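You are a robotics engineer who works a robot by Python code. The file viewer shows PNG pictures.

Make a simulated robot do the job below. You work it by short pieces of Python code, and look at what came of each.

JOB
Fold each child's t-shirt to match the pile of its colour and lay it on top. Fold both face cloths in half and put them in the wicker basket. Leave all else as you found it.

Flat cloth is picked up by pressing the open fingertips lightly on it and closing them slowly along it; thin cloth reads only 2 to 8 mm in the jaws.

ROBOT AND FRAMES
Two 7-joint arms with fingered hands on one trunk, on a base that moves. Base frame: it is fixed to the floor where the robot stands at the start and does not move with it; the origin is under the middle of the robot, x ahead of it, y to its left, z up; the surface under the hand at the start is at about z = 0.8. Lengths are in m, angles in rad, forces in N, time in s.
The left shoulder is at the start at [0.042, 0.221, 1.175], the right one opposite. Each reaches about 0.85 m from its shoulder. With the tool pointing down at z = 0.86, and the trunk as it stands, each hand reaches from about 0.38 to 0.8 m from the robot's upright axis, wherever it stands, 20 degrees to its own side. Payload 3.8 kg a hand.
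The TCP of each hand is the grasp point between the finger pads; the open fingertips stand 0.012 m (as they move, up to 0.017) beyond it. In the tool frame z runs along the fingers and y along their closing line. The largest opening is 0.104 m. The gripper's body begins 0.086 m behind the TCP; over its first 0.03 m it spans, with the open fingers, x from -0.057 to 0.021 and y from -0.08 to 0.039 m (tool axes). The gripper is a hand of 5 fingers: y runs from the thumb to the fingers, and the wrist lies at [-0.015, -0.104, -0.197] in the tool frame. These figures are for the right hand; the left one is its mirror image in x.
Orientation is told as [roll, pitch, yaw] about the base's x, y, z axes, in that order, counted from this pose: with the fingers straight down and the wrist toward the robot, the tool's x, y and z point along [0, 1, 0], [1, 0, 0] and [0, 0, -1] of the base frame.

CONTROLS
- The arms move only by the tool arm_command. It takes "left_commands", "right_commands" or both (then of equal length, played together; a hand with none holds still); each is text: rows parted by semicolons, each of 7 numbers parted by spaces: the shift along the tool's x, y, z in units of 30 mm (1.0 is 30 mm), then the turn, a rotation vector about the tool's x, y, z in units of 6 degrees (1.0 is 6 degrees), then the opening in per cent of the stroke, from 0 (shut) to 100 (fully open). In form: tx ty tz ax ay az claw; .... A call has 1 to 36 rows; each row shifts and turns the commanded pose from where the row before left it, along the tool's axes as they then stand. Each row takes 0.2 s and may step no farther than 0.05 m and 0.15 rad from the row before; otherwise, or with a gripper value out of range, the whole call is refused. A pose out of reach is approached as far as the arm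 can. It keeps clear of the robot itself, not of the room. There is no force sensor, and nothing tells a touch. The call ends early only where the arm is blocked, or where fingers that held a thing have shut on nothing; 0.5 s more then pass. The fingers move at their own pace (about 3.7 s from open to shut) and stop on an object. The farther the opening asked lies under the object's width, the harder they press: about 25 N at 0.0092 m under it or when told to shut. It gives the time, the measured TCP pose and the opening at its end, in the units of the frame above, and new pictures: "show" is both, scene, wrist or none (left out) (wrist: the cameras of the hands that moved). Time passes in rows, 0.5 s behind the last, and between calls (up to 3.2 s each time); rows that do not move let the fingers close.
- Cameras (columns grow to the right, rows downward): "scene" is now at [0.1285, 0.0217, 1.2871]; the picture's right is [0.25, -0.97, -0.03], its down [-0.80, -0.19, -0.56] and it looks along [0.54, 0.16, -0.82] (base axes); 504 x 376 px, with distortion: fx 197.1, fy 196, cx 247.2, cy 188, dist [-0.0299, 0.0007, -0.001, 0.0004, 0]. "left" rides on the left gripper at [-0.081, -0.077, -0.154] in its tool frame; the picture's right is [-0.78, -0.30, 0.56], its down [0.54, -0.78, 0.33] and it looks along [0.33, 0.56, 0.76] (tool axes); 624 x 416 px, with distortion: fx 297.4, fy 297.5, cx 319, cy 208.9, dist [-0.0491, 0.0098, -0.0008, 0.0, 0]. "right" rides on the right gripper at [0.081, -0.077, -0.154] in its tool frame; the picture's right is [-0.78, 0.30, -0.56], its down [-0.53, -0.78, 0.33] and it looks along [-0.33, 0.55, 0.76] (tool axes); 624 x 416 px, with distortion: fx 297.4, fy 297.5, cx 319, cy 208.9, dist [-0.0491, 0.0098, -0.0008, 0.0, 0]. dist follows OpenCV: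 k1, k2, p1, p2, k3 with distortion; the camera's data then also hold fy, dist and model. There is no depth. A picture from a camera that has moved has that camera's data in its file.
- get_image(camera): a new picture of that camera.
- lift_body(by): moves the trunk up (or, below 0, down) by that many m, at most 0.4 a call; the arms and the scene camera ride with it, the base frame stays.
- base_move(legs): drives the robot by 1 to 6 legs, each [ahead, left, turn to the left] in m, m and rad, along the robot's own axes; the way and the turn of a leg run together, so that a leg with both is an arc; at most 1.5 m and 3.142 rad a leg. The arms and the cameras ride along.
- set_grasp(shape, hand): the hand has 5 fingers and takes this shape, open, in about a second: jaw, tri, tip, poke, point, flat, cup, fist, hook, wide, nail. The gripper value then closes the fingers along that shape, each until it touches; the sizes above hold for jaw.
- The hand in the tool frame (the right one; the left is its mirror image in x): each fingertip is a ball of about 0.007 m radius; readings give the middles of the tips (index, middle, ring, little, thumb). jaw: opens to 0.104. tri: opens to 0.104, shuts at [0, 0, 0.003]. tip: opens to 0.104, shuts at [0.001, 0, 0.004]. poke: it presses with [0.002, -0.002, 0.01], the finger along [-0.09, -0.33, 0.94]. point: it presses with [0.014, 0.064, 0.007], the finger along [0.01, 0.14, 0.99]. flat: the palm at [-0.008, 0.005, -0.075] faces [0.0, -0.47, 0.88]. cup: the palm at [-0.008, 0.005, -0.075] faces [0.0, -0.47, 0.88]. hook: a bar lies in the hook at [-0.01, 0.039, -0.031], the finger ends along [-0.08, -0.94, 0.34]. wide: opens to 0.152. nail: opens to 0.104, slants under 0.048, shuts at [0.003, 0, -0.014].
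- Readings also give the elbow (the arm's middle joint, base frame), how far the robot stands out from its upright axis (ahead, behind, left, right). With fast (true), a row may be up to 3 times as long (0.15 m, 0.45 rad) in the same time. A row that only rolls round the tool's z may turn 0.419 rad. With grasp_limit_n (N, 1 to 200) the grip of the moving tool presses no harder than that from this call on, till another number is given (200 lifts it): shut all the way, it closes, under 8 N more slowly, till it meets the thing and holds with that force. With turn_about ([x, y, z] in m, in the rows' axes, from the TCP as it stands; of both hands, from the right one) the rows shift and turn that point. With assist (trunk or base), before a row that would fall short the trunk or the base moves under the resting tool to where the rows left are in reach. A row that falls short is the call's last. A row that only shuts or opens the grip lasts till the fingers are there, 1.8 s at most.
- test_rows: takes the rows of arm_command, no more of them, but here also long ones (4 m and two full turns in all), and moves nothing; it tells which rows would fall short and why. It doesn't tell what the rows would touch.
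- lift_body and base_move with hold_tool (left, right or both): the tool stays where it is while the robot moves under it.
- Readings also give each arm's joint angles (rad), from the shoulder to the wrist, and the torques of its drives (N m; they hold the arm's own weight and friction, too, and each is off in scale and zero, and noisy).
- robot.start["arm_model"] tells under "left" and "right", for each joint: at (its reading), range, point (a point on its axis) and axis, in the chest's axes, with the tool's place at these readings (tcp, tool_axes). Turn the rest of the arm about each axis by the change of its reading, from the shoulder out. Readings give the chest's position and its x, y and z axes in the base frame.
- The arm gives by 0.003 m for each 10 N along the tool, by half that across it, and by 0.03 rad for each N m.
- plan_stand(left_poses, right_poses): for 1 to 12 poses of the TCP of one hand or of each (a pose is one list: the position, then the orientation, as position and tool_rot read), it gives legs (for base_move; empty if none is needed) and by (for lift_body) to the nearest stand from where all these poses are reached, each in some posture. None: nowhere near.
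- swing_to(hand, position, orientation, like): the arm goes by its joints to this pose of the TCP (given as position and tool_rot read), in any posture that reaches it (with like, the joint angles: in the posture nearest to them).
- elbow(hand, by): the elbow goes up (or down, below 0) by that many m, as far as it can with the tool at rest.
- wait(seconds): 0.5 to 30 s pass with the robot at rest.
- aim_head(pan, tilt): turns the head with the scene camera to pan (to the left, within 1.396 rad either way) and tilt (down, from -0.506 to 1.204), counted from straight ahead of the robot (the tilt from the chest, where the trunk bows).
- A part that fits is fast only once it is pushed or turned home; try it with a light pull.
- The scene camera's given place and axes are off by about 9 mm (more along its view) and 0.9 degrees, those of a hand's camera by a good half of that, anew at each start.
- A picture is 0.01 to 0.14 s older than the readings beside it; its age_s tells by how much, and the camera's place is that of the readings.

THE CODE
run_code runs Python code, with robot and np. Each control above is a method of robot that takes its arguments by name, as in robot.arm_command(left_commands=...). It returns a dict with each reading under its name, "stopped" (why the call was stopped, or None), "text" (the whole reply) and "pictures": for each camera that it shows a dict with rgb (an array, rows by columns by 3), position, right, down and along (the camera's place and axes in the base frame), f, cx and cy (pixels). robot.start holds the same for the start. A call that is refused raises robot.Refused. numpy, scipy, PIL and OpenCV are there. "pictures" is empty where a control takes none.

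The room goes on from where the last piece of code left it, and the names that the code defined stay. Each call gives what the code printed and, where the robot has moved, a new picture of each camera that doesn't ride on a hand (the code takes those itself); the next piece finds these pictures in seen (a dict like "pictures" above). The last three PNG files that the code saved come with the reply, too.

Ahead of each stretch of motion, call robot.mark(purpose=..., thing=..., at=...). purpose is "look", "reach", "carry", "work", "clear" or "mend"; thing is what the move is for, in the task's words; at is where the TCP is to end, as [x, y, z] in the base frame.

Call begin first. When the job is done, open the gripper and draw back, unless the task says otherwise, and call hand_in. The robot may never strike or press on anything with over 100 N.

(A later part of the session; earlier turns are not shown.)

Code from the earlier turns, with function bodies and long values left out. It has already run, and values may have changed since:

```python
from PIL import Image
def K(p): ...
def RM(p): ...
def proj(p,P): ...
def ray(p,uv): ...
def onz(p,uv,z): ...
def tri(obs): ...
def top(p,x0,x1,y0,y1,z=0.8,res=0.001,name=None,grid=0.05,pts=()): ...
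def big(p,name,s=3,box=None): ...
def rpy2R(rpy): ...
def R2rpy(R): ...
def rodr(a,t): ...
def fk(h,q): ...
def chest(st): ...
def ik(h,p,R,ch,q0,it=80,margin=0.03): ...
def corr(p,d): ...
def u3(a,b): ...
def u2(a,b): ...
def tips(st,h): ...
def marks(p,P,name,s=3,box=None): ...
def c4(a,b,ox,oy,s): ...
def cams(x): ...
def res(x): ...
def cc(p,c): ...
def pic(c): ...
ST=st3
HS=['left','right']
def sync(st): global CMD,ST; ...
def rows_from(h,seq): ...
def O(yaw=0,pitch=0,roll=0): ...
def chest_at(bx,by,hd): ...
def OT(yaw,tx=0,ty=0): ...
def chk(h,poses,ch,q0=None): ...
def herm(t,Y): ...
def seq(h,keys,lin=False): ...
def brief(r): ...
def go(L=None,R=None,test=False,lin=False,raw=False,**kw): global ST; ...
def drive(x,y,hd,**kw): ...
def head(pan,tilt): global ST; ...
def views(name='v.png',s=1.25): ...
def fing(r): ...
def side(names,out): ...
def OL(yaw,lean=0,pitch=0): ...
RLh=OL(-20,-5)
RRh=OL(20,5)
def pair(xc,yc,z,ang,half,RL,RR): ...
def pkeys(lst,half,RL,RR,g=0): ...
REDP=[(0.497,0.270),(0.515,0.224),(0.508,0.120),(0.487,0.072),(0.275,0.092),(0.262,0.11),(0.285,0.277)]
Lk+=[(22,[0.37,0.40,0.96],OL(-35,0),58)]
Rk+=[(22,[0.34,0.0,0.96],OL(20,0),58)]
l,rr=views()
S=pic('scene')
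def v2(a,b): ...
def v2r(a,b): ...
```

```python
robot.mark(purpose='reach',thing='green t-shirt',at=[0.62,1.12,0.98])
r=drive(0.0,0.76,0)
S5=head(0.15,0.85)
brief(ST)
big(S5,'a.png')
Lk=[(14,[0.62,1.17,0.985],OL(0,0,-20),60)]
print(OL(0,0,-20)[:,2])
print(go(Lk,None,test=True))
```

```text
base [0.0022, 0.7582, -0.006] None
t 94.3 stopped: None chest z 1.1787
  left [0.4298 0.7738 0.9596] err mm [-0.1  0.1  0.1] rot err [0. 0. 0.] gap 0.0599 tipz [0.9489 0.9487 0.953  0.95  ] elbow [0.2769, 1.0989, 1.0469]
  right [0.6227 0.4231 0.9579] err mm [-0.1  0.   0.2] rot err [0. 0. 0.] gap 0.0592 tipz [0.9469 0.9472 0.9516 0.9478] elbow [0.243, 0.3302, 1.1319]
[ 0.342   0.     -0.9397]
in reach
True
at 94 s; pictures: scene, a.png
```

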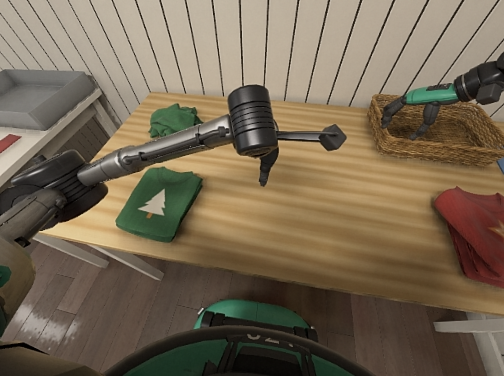

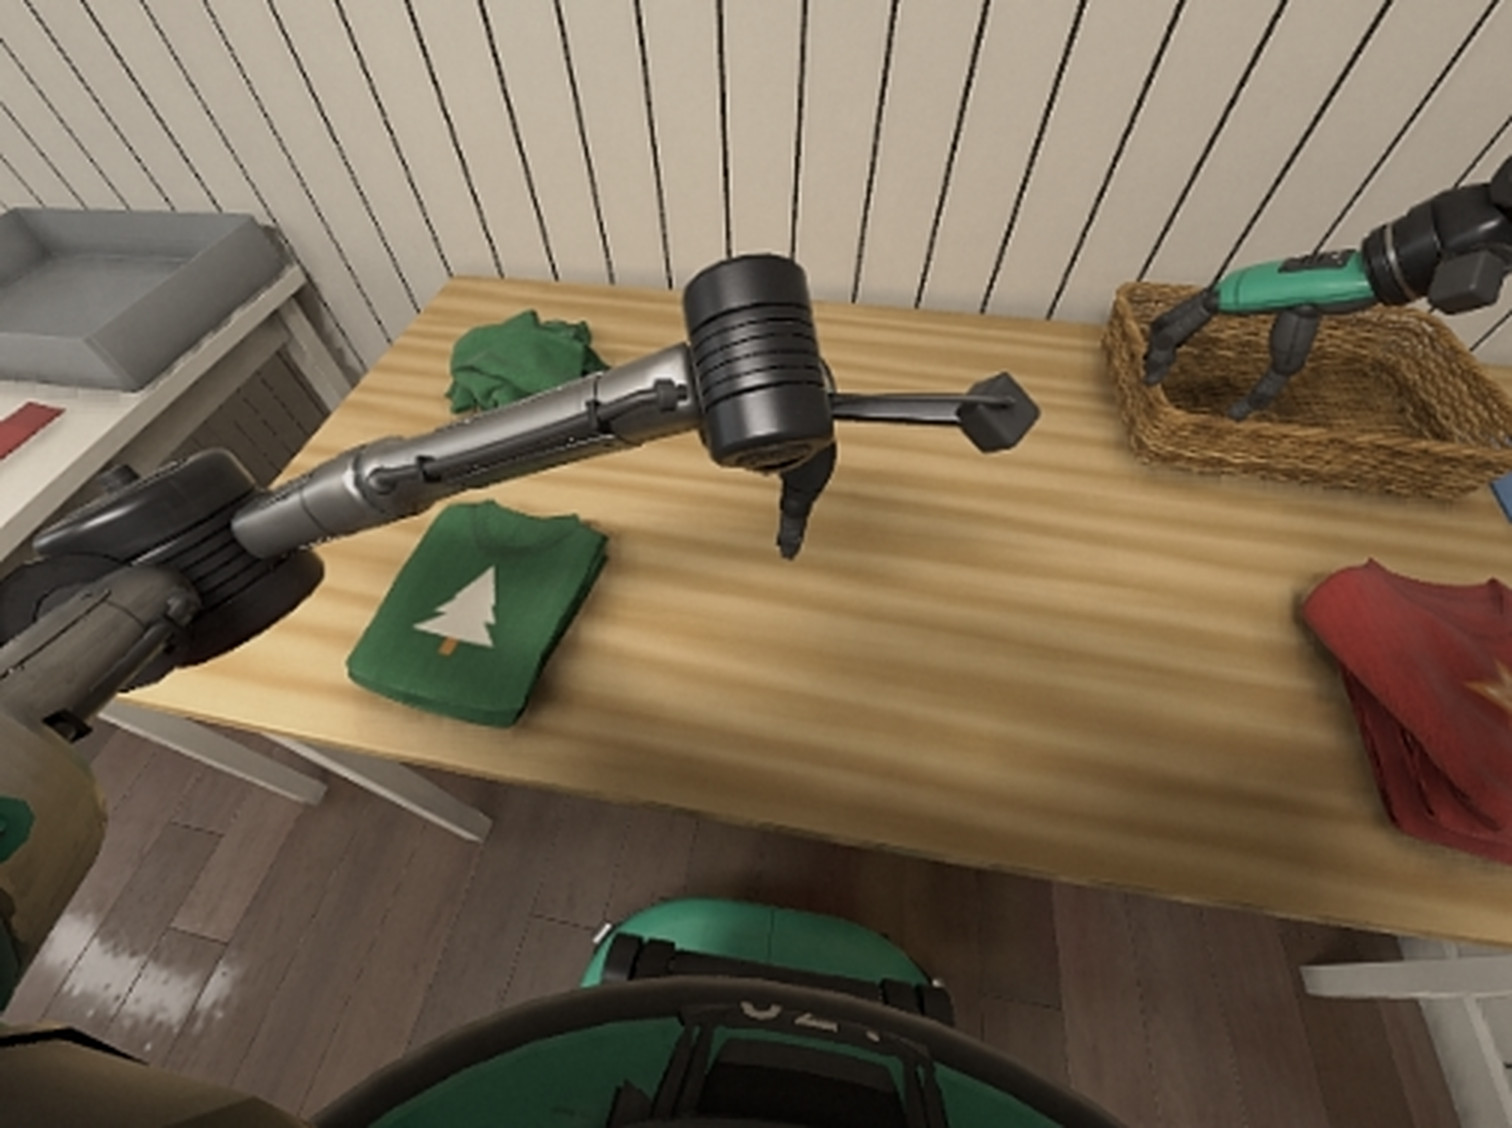

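```python
top(S5,0.22,0.57,0.9,1.25,z=0.83,name='a.png',res=0.0005)
# hand camera in the tool frame (calibrated)
CAMT={}
for h in HS:
    p=pic(h);Rt=rpy2R(ST[h+'_tool_rot']);pt=np.array(ST[h+'_position'])
    CAMT[h]=(Rt.T@(p['position']-pt),RM(p)@Rt,p)
def vcam(h,pos,R):
    o,M,p=CAMT[h];q=dict(p);q['position']=np.array(pos)+R@o;q['right'],q['down'],q['along']=M@R.T;return q
HP=[[0.66,1.15,0.83],[0.86,1.15,0.85],[0.76,1.04,0.82],[0.76,1.27,0.84]]
for pos,R_ in [([0.62,1.20,0.98],OL(35,0,-20)),([0.64,1.24,0.97],OL(25,0,-25)),([0.66,1.25,0.97],OL(35,0,-20)),([0.66,1.22,0.97],OL(45,0,-20))]:
    print(pos,proj(vcam('left',pos,R_),HP).round().tolist(),go([(18,pos,R_,60)],None,test=True))
```

```text
in reach
[0.62, 1.2, 0.98] [[479.0, 305.0], [497.0, 126.0], [650.0, 206.0], [386.0, 212.0]] True
in reach
[0.64, 1.24, 0.97] [[533.0, 326.0], [503.0, 138.0], [698.0, 194.0], [397.0, 236.0]] True
in reach
[0.66, 1.25, 0.97] [[546.0, 367.0], [548.0, 134.0], [790.0, 245.0], [411.0, 234.0]] True
in reach
[0.66, 1.22, 0.97] [[492.0, 372.0], [553.0, 145.0], [759.0, 295.0], [403.0, 229.0]] True
at 94 s; pictures: scene, a.png
```

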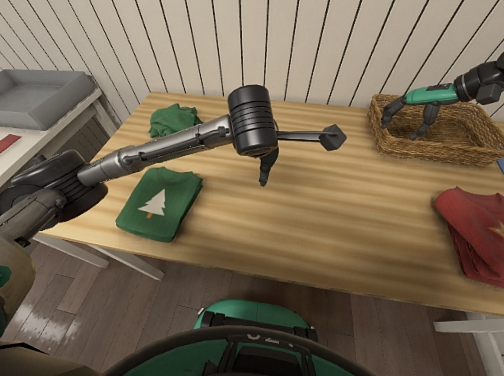

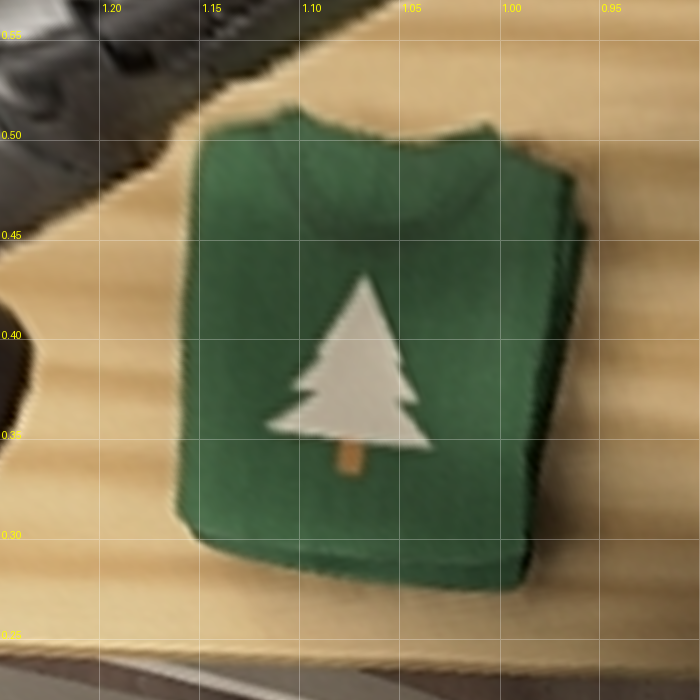

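```python
GRNP=[(0.502,1.150),(0.516,1.103),(0.507,1.006),(0.483,0.964),(0.288,0.988),(0.289,1.08),(0.310,1.160)]
r=go([(15,[0.62,1.20,0.98],OL(35,0,-20),62)],None)
G1=pic('left');G1s=pic('scene');big(G1,'a.png',4,(310,50,624,370));big(G1s,'b.png',10,(130,85,230,160))
```

```text
t 97.9 stopped: None chest z 1.1783
  left [0.6201 1.2005 0.9807] err mm [0.1 0.5 0.7] rot err [ 0.002 -0.002 -0.002] gap 0.0636 tipz [0.9838 0.9838 0.9868 0.9567] elbow [0.1678, 1.2338, 1.1071]
  right [0.6227 0.4231 0.9581] err mm [-0.1  0.   0.4] rot err [ 0.002 -0.001 -0.   ] gap 0.0592 tipz [0.9472 0.9475 0.9518 0.9479] elbow [0.243, 0.3291, 1.131]
at 98 s; pictures: scene, a.png, b.png
```

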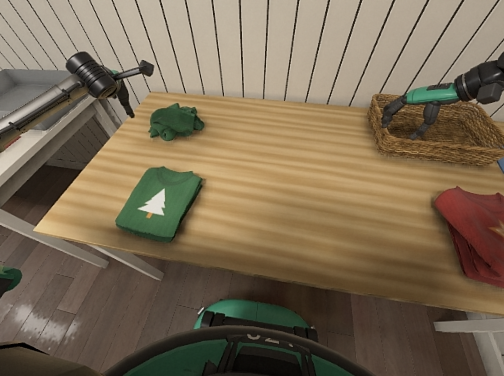

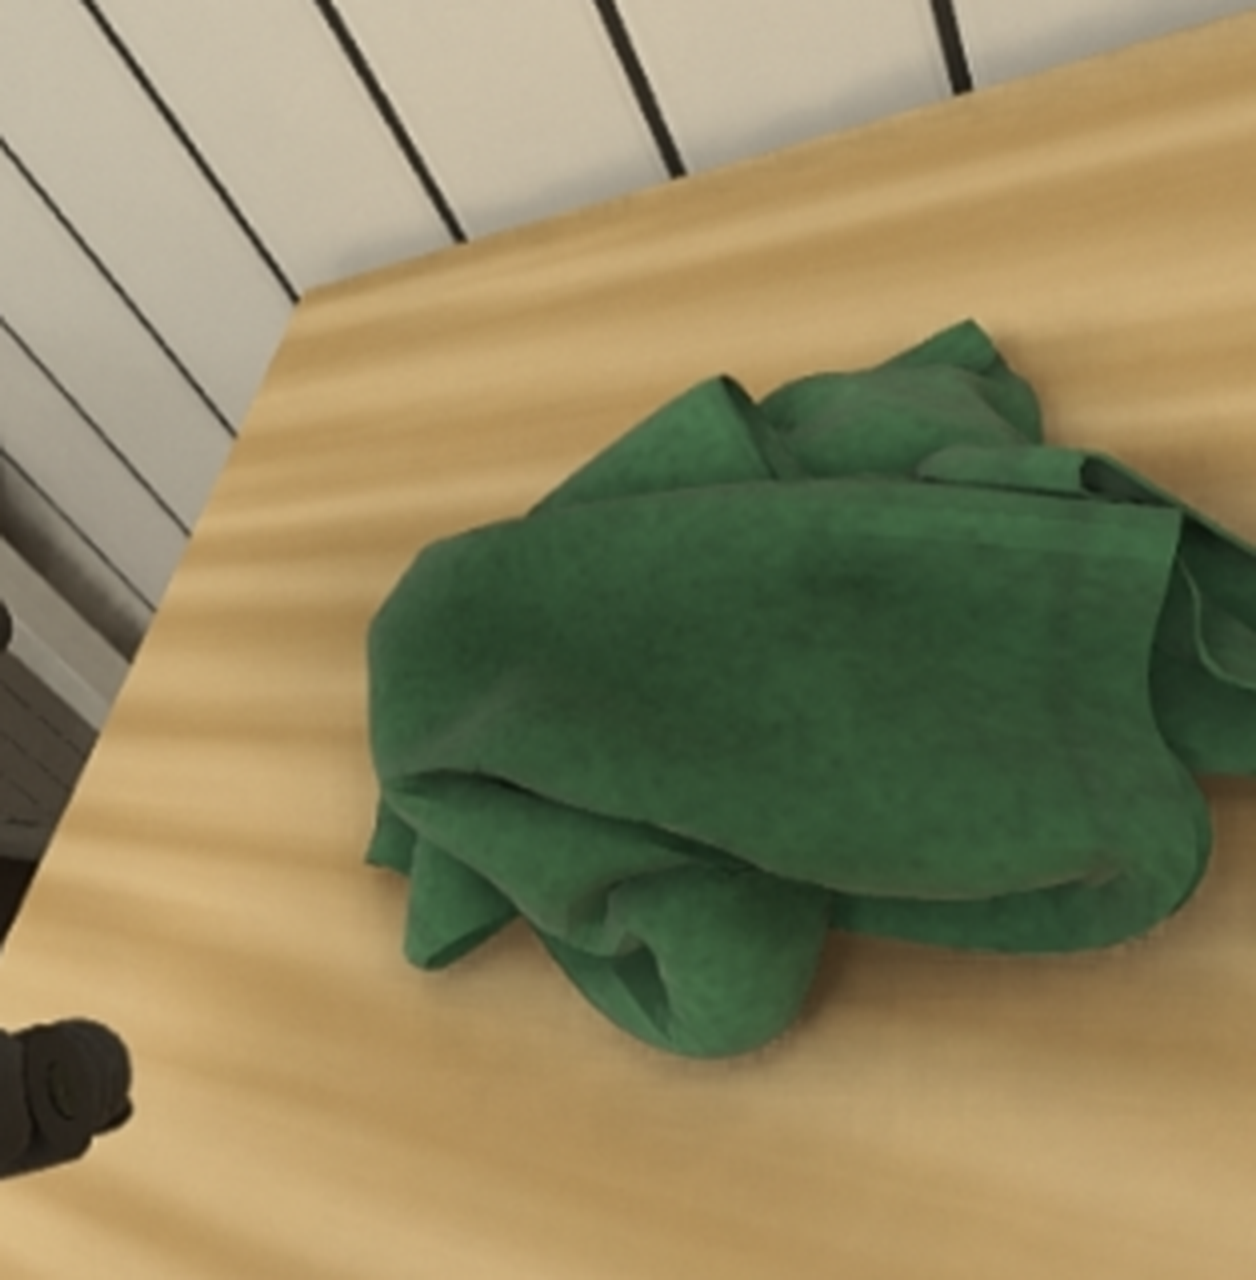

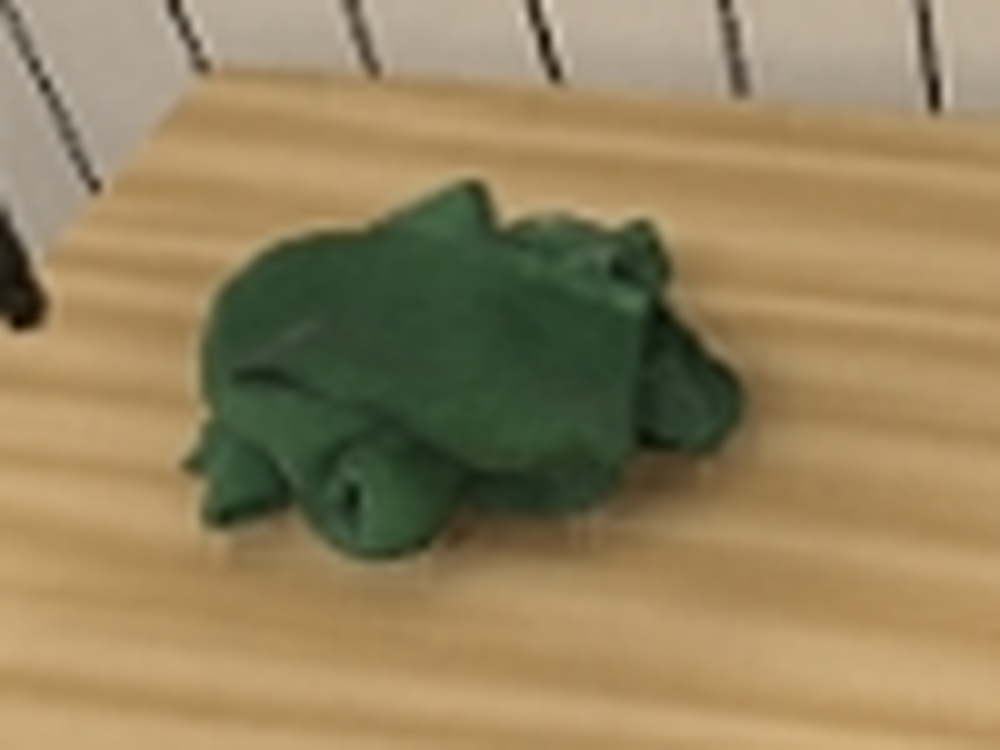

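```python
def enh(p,name,s,box,lo=15,hi=130,ch=1,avg=None):
    a=(p['rgb'][:,:,ch] if avg is None else avg).astype(np.float32)[box[1]:box[3],box[0]:box[2]]
    a=np.clip((a-lo)/(hi-lo),0,1)*255
    Image.fromarray(a.astype(np.uint8)).resize((int(a.shape[1]*s),int(a.shape[0]*s)),Image.BICUBIC).save(name)
def avgpic(c,n=4):
    ps=[pic(c) for _ in range(n)];p=dict(ps[0]);p['rgb']=np.mean([q['rgb'] for q in ps],0).round().astype(np.uint8);return p
G1=avgpic('left');G1s=avgpic('scene')
enh(G1,'a.png',6,(390,120,624,330),30,125)
for nm,a,b in [('corner',(1181,511),(646,293)),('peak',(722,376),(478,180)),('far',(970,320),(643,220)),('nearL',(420,966),(210,524)),('fold',(1083,456),(615,255)),('notch',(388,790),(232,376))]:
    print(nm,tri([(G1,c4(*a,310,50,4)),(G1s,c4(*b,130,85,10))]))
```

```text
corner (array([0.7572, 1.0644, 0.863 ]), [0.09367520262908648, 0.016593800545449913])
peak (array([0.8069, 1.1455, 0.875 ]), [0.35918937642050036, 0.08300416148314026])
far (array([0.8557, 1.1029, 0.8311]), [1.1733445577803878, 0.2696193209915182])
nearL (array([0.6727, 1.2261, 0.8082]), [0.7680251842352356, 0.23121081476197436])
fold (array([0.7665, 1.0774, 0.872 ]), [0.5577261230436177, 0.10337414717830562])
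notch (array([0.7001, 1.2135, 0.8571]), [3.878985509976307, 1.1170220598690173])
at 98 s; pictures: a.png
```

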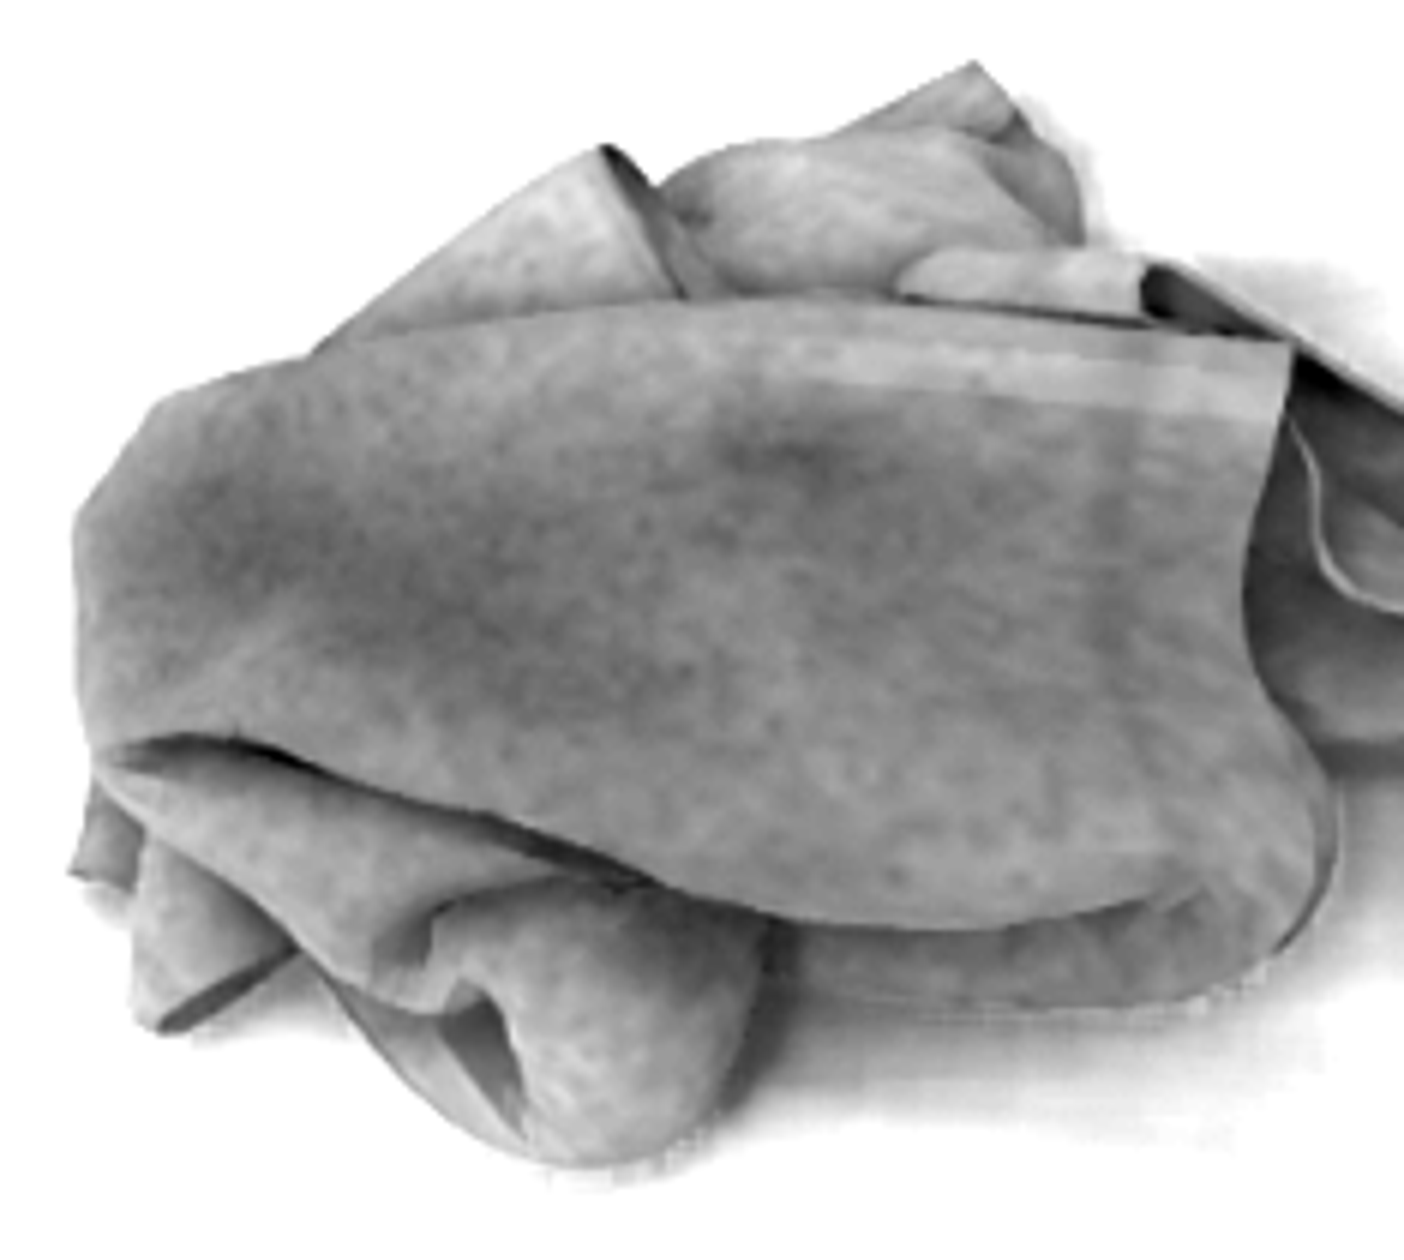

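```python
for yaw,pit in [(70,40),(60,40),(60,50),(50,45)]:
    R_=OL(yaw,0,-pit)
    print(yaw,pit,R_[:,1],R_[:,2])
    go([(16,np.array([0.738,1.085,0.852])-0.09*R_[:,2],R_,60),(20,[0.738,1.085,0.852],R_,60)],None,test=True)
    print(robot.plan_stand(left_poses=[[0.738,1.085,0.852]+list(R2rpy(R_))])['text'])
```

```text
70 40 [0.262  0.7198 0.6428] [ 0.2198  0.604  -0.766 ]
left hand would fall short: row 16, 17, 18, 19, 20 (row 16: the arm is stretched; short by 0.005 m and 0.017 rad; the last pose is in reach with the trunk moved by -0.15 m; with assist the robot looks for a place from which the rows are in reach)
left fingertips at the last pose, as now bent (base frame): [[0.754, 1.113, 0.875], [0.738, 1.119, 0.875], [0.722, 1.123, 0.879], [0.706, 1.122, 0.889], [0.728, 1.058, 0.825]]
legs: [[0.15, 0.0, 0.0]]
by: -0.1
60 40 [0.383  0.6634 0.6428] [ 0.3214  0.5567 -0.766 ]
left hand would fall short: row 20 (row 20: the arm is stretched; short by 0.013 m and 0.0 rad; the last pose is in reach with the trunk moved by -0.1 m; with assist the robot looks for a place from which the rows are in reach)
left fingertips at the last pose, as now bent (base frame): [[0.759, 1.11, 0.875], [0.744, 1.119, 0.875], [0.728, 1.126, 0.879], [0.713, 1.127, 0.888], [0.723, 1.06, 0.825]]
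legs: []
by: -0.2
60 50 [0.3214 0.5567 0.766 ] [ 0.383   0.6634 -0.6428]
left hand would fall short: row 19, 20 (row 19: the arm is stretched; short by 0.017 m and 0.0 rad; the last pose is in reach with the trunk moved by -0.1 m; with assist the robot looks for a place from which the rows are in reach)
left fingertips at the last pose, as now bent (base frame): [[0.757, 1.107, 0.88], [0.742, 1.115, 0.88], [0.726, 1.122, 0.883], [0.71, 1.121, 0.892], [0.726, 1.065, 0.82]]
legs: []
by: -0.2
50 45 [0.4545 0.5417 0.7071] [ 0.4545  0.5417 -0.7071]
in reach
legs: []
by: -0.2
at 98 s; pictures: scene
```

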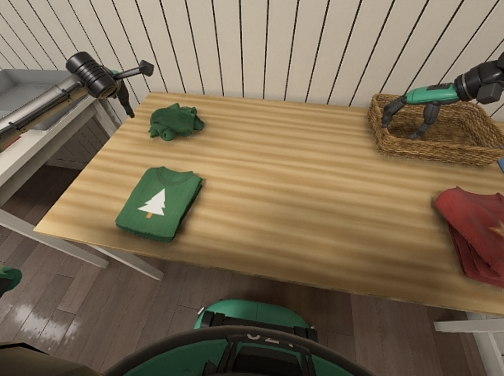

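```python
robot.mark(purpose='reach',thing='green t-shirt',at=[0.738,1.085,0.852])
RA=OL(52,0,-45)
r=go([(6,[0.64,1.10,0.965],OL(43,0,-32),60),(13,[0.685,1.01,0.915],RA,58)],[(13,[0.52,0.56,1.02],OL(35,0,-15),60)])
G2=avgpic('left');G2s=avgpic('scene');big(G2,'a.png',2);enh(G2,'b.png',5,(150,60,450,330),20,135)
marks(G2,[[0.7572,1.0644,0.863],[0.7665,1.0774,0.872]],'a.png',2)
```

```text
t 101.0 stopped: None chest z 1.1793
  left [0.685  1.0104 0.9152] err mm [0.  0.4 0.2] rot err [ 0.002  0.    -0.   ] gap 0.0607 tipz [0.9317 0.9317 0.9352 0.8792] elbow [0.285, 1.052, 1.029]
  right [0.5195 0.5605 1.02  ] err mm [-0.5  0.5 -0. ] rot err [0.002 0.001 0.001] gap 0.0603 tipz [1.0195 1.0198 1.0224 1.0003] elbow [0.1429, 0.2629, 1.1451]
at 101 s; pictures: scene, b.png, a.png
```

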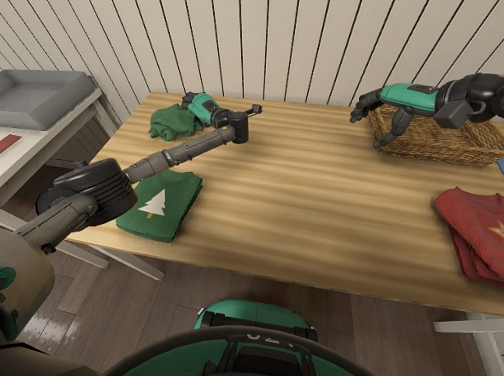

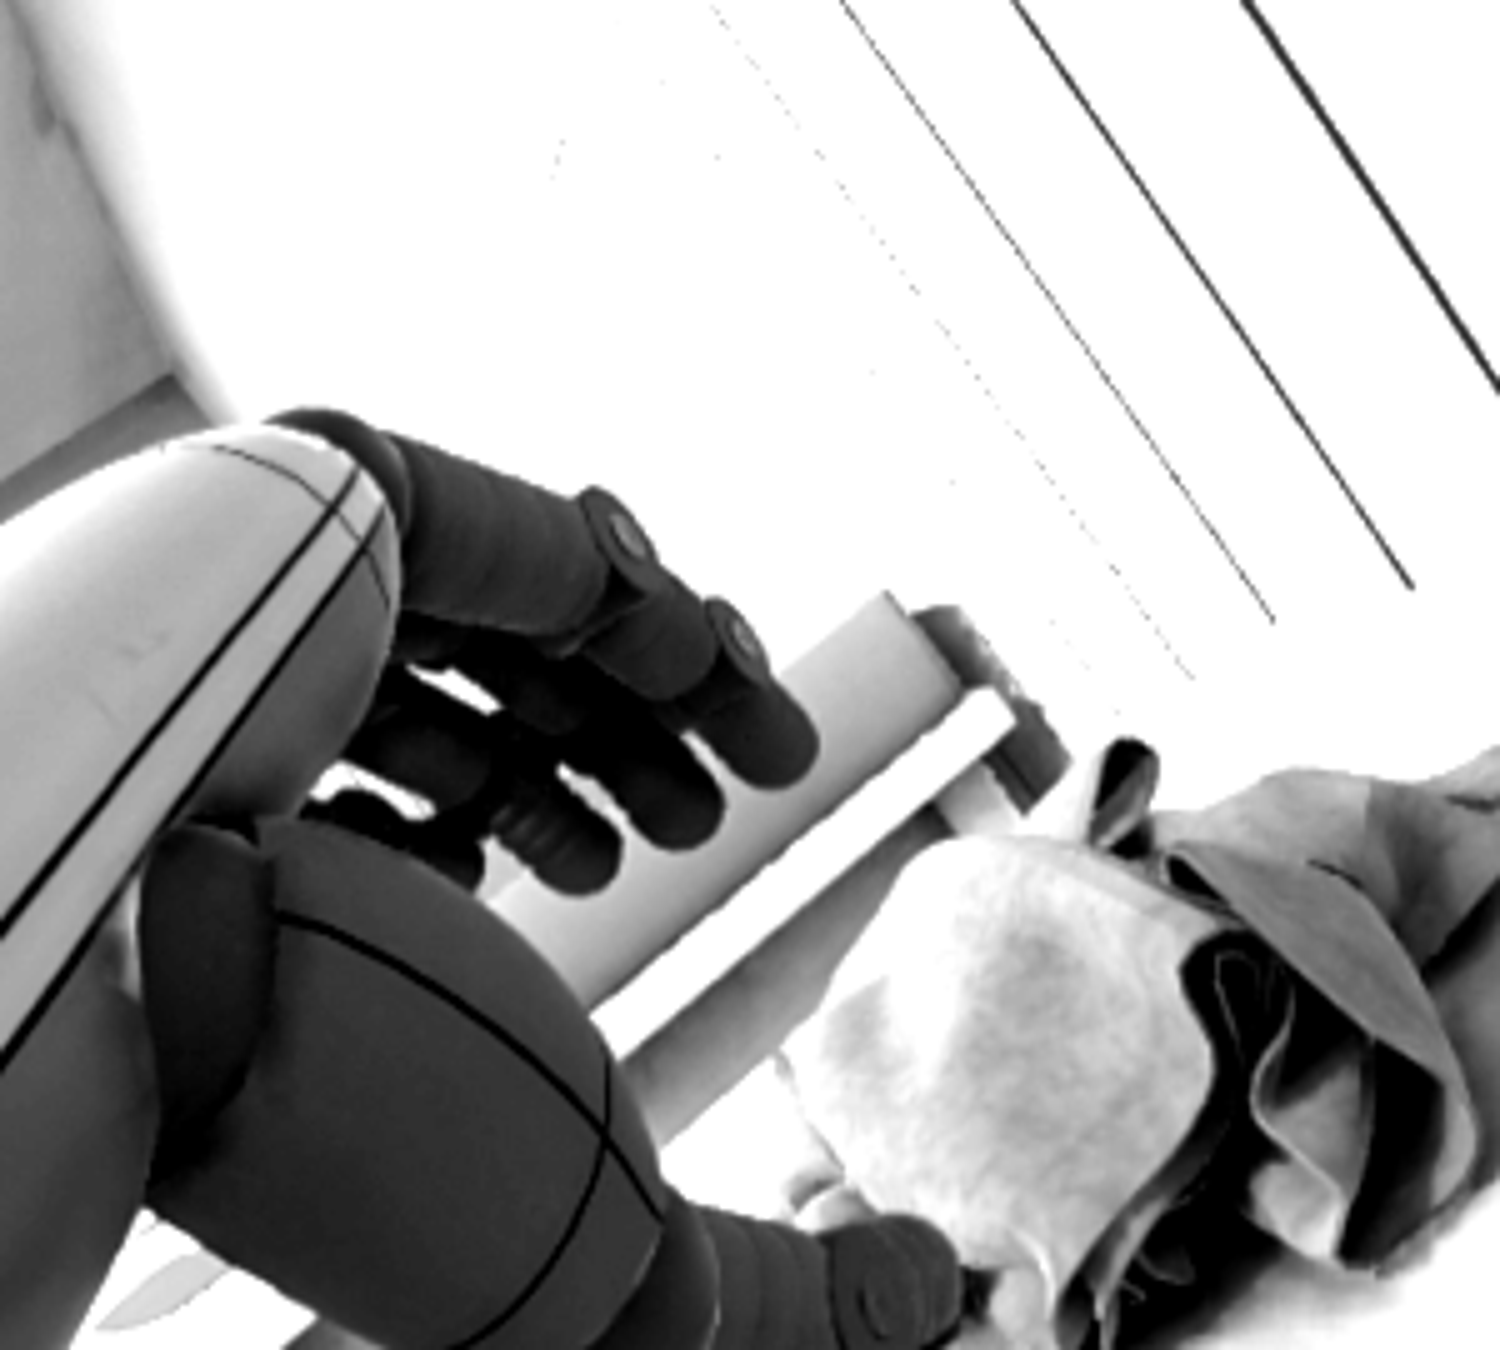

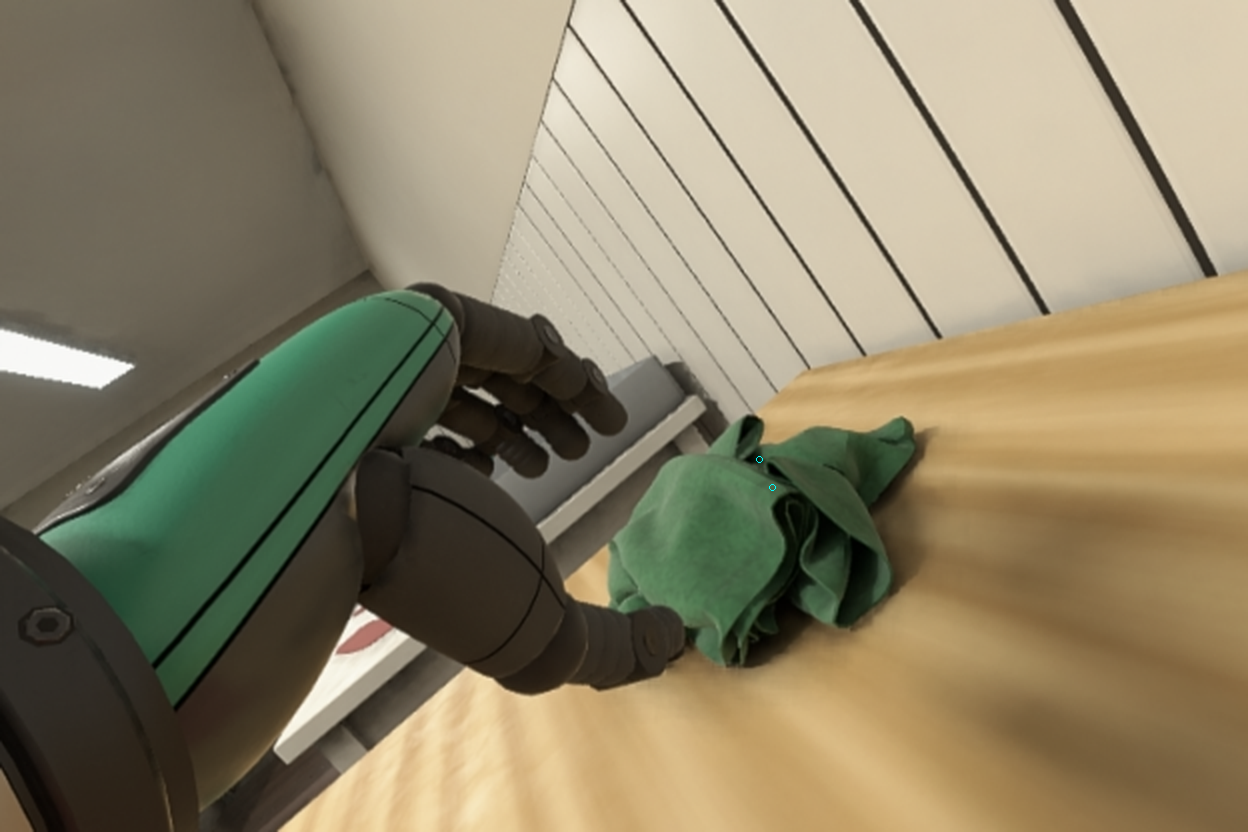

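```python
a=G2['rgb'].astype(np.float32)
g=(np.clip(a/150,0,1)**0.55*255).astype(np.uint8)
Image.fromarray(g).crop((340,195,460,345)).resize((1080,1350),Image.BICUBIC).save('a.png')
g=(np.clip(G1['rgb'].astype(np.float32)/150,0,1)**0.55*255).astype(np.uint8)
Image.fromarray(g).crop((530,140,624,300)).resize((752,1280),Image.BICUBIC).save('b.png')
```

```text
at 101 s; pictures: a.png, b.png
```

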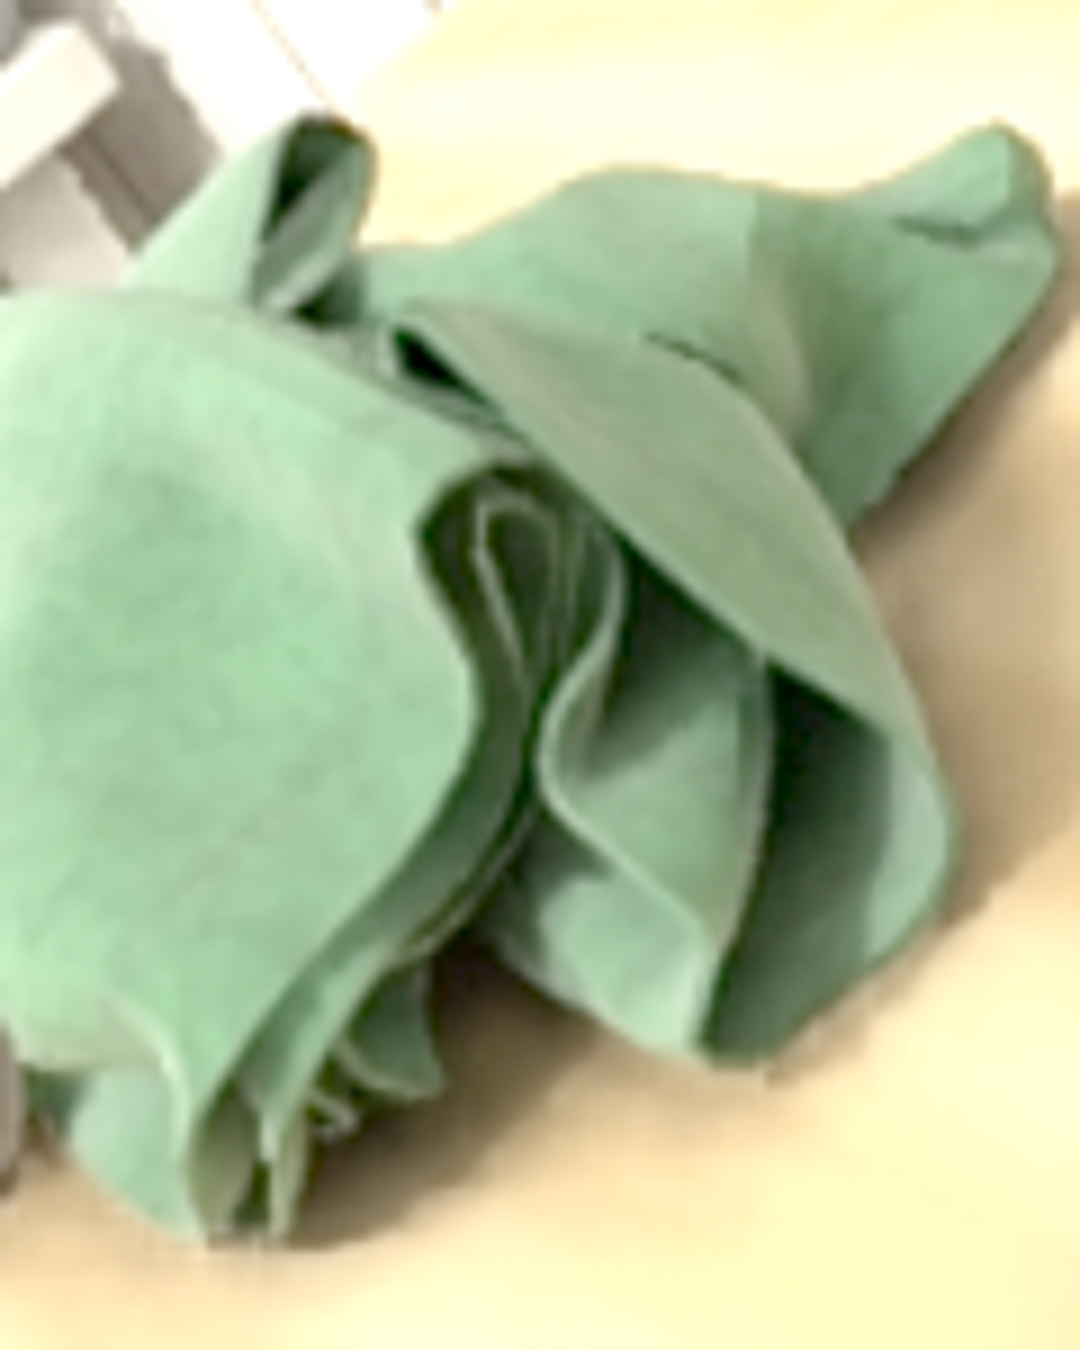

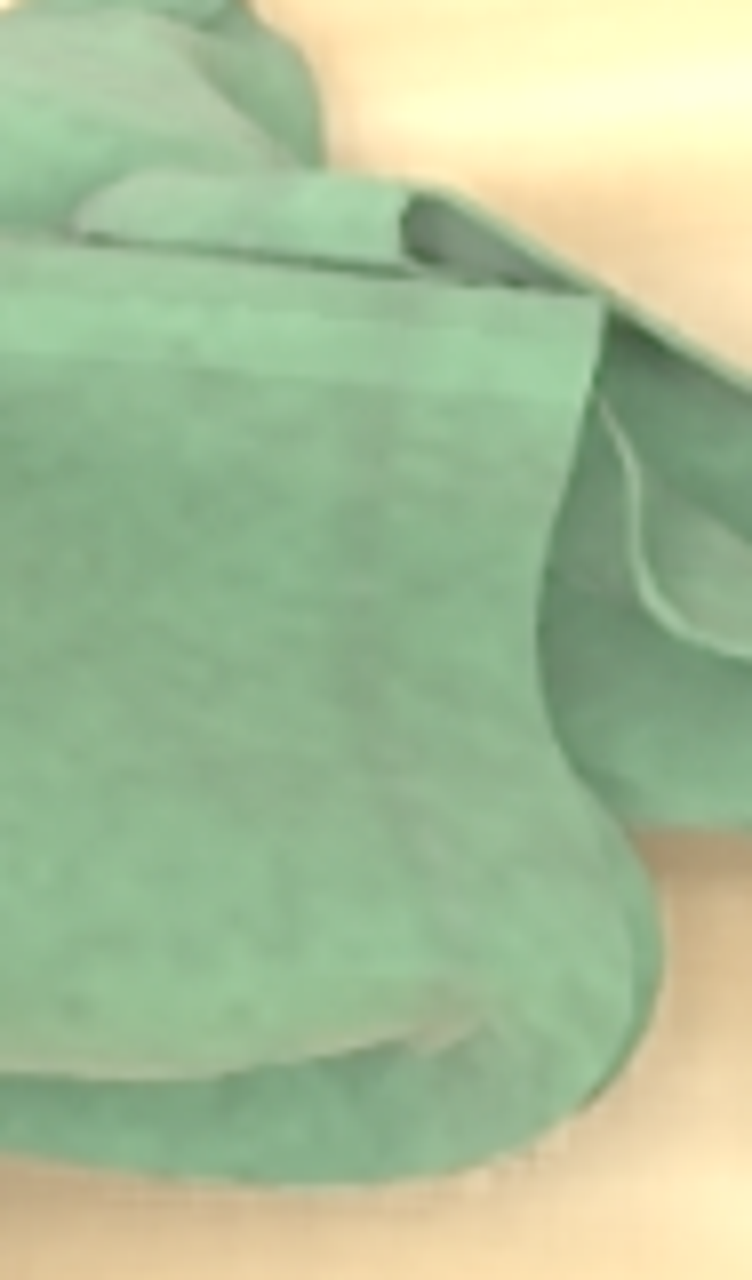

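```python
def u9(a,b):return c4(a,b,340,195,9)
def u8(a,b):return c4(a,b,530,140,8)
print('loop top',tri([(G1,u8(412,190)),(G2,u9(400,325))]))
print('loop foot',tri([(G1,u8(410,266)),(G2,u9(392,378))]))
print('ridge',tri([(G1,u8(603,297)),(G2,u9(500,462))]))
print('loop far end',tri([(G1,u8(78,228)),(G2,u9(340,340))]))
robot.mark(purpose='reach',thing='green t-shirt',at=[0.778,1.09,0.858])
r=drive(0.045,0.758,0)
RA=OL(8,0,-8)
print(go([(5,[0.735,1.04,0.935],OL(34,0,-30),45),(12,[0.772,1.088,0.905],RA,36),(16,[0.778,1.09,0.858],RA,36)],None,test=True))
```

```text
loop top (array([0.7698, 1.0775, 0.868 ]), [0.1854796799874513, 0.15118435546373654])
loop foot (array([0.7651, 1.0782, 0.8635]), [0.9183749723695019, 0.7536107323982711])
ridge (array([0.7638, 1.0645, 0.8552]), [0.6168755931245967, 0.5180872524006235])
loop far end (array([0.7771, 1.1067, 0.8607]), [0.7826752403108584, 0.6431048180266975])
base [0.0402, 0.7513, -0.006] None
in reach
True
at 103 s; pictures: scene
```

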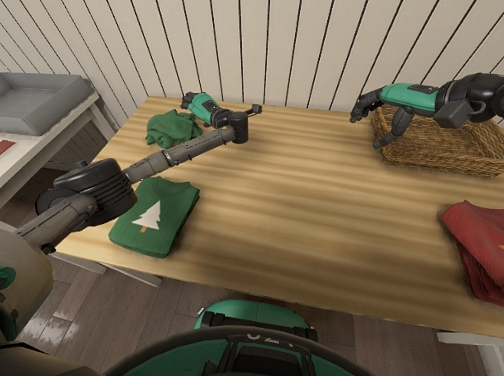

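```python
r=go([(5,[0.737,1.04,0.935],OL(34,0,-30),45),(12,[0.772,1.086,0.900],RA,36),(15,[0.777,1.088,0.880],RA,36)],None)
G3=avgpic('left');print(tips(ST,'left'))
def gam(p,name,s,box,top_=150,g=0.6):
    a=(np.clip(p['rgb'].astype(np.float32)/top_,0,1)**g*255).astype(np.uint8)
    I=Image.fromarray(a).crop(box);I.resize((int(I.size[0]*s),int(I.size[1]*s)),Image.BICUBIC).save(name)
gam(G3,'a.png',4,(200,100,520,400))
```

```text
t 105.9 stopped: None chest z 1.18
  left [0.7768 1.088  0.8799] err mm [-0.2  0.  -0.1] rot err [ 0.002 -0.    -0.001] gap 0.0385 tipz [0.8721 0.8726 0.8769 0.8654] elbow [0.3181, 1.1232, 1.0791]
  right [0.5624 0.5632 1.0198] err mm [ 0.2  0.  -0.3] rot err [0. 0. 0.] gap 0.0607 tipz [1.0193 1.0196 1.0222 1.0001] elbow [0.1881, 0.263, 1.145]
[[0.8045 1.0852 0.8791]
 [0.8015 1.1023 0.8796]
 [0.7995 1.1194 0.8839]
 [0.7966 1.1336 0.8964]
 [0.7497 1.0836 0.8724]]
at 106 s; pictures: scene, a.png
```

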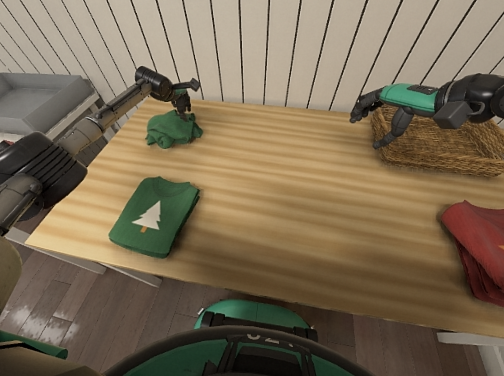

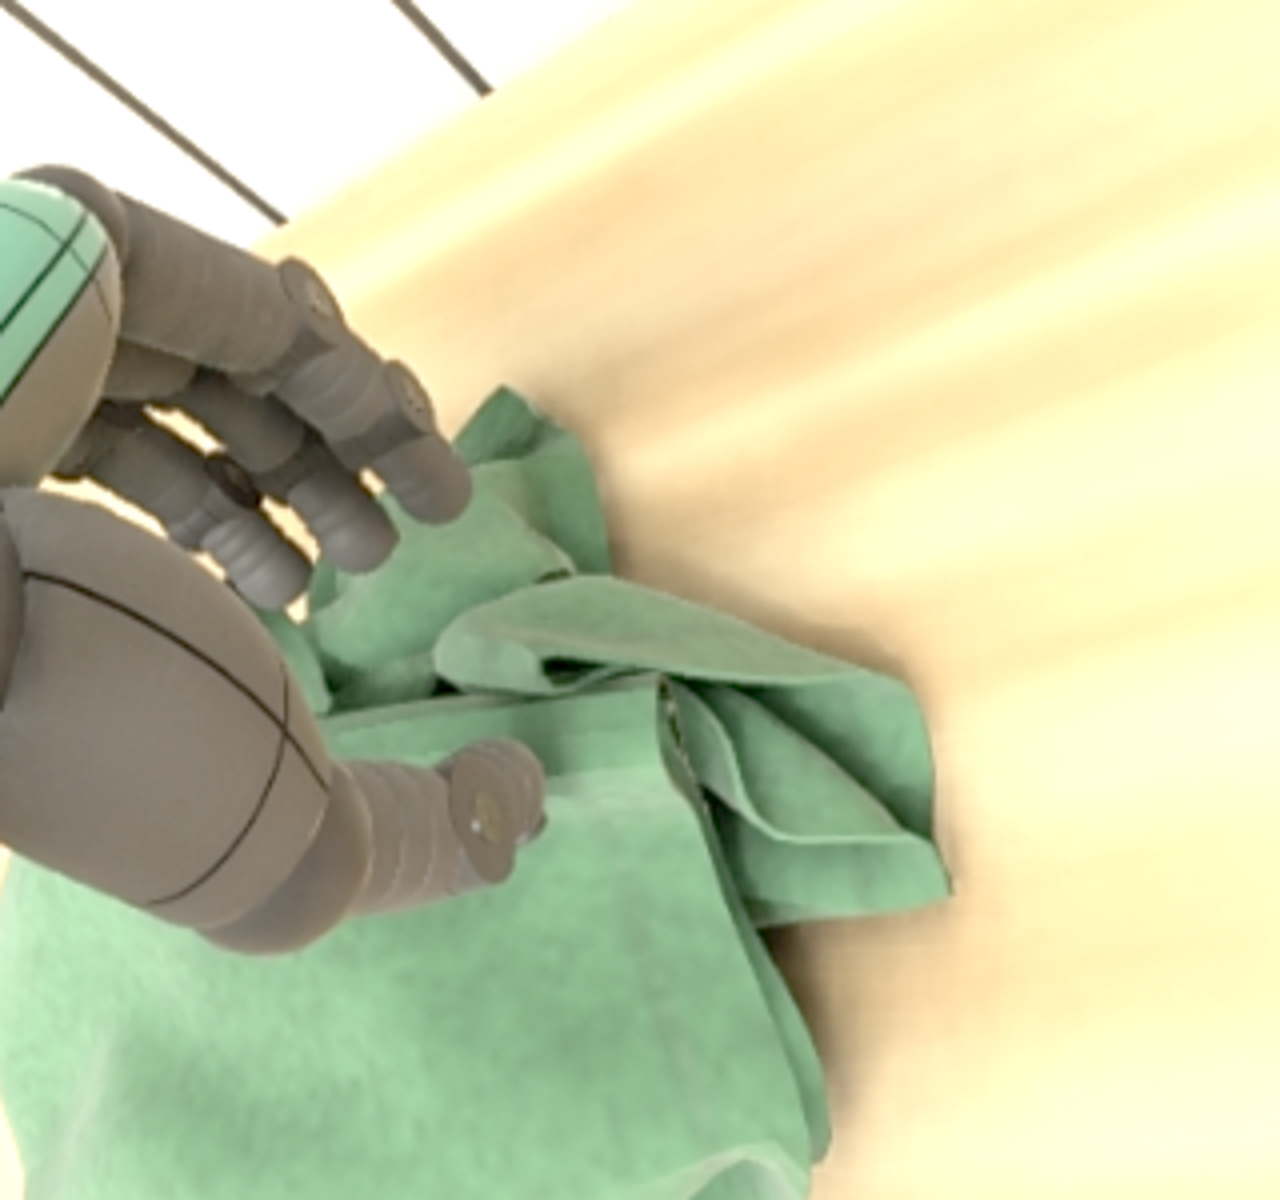

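```python
def u4(a,b):return c4(a,b,200,100,4)
print('corner',tri([(G3,u4(951,893)),(G2,u9(706,1050))]))
print('knee',tri([(G3,u4(928,845)),(G2,u9(722,940))]))
print('roof end',tri([(G3,u4(908,686)),(G2,u9(950,830))]))
print('S bend',tri([(G3,u4(775,838)),(G2,u9(548,790))]))
print('seam in',tri([(G3,u4(757,928)),(G2,u9(490,930))]))
print('loop',tri([(G3,u4(540,660)),(G2,u9(400,325))]))
top(G3,0.66,0.88,0.98,1.2,z=0.815,name='a.png',res=0.0003,grid=0.02)
```

```text
corner (array([0.7352, 1.0421, 0.8088]), [1.5403647130176612, 1.1196024742391342])
knee (array([0.7422, 1.0414, 0.8158]), [0.5621415203278327, 0.4100064125019192])
roof end (array([0.7696, 1.0386, 0.8071]), [3.6771524189883733, 2.956272095064764])
S bend (array([0.7465, 1.0624, 0.8272]), [1.5975516059839843, 1.1043733856098314])
seam in (array([0.7369, 1.0744, 0.8138]), [1.6299276460094498, 1.113176789220422])
loop (array([0.771 , 1.0779, 0.8679]), [1.64553718451435, 1.066898584175633])
at 106 s; pictures: a.png
```

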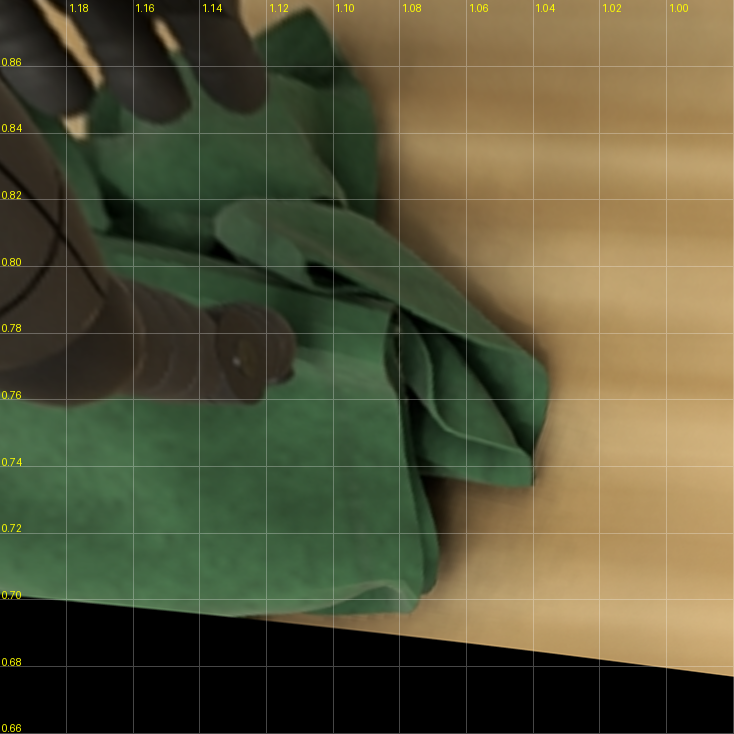

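```python
robot.mark(purpose='reach',thing='green t-shirt',at=[0.753,1.05,0.8145])
RA=OL(3,0,-6)
r=go([(3,[0.768,1.060,0.892],RA,48),(6,[0.757,1.046,0.865],RA,58),(11,[0.753,1.050,0.8145],RA,58)],None)
G4=avgpic('left',2);gam(G4,'a.png',4,(200,100,520,400));print(tips(ST,'left'))
```

```text
t 108.6 stopped: None chest z 1.18
  left [0.7534 1.0496 0.816 ] err mm [ 0.4 -0.4  1.5] rot err [-0.002  0.004 -0.001] gap 0.0599 tipz [0.8087 0.8091 0.8128 0.8019] elbow [0.3091, 1.1159, 1.051]
  right [0.562  0.5632 1.0202] err mm [-0.2  0.   0.1] rot err [0. 0. 0.] gap 0.0607 tipz [1.0197 1.02   1.0226 1.0005] elbow [0.1881, 0.263, 1.145]
[[0.7904 1.044  0.8157]
 [0.7893 1.0625 0.8161]
 [0.7896 1.0796 0.8198]
 [0.7894 1.0946 0.8321]
 [0.7166 1.0494 0.8089]]
at 109 s; pictures: scene, a.png
```

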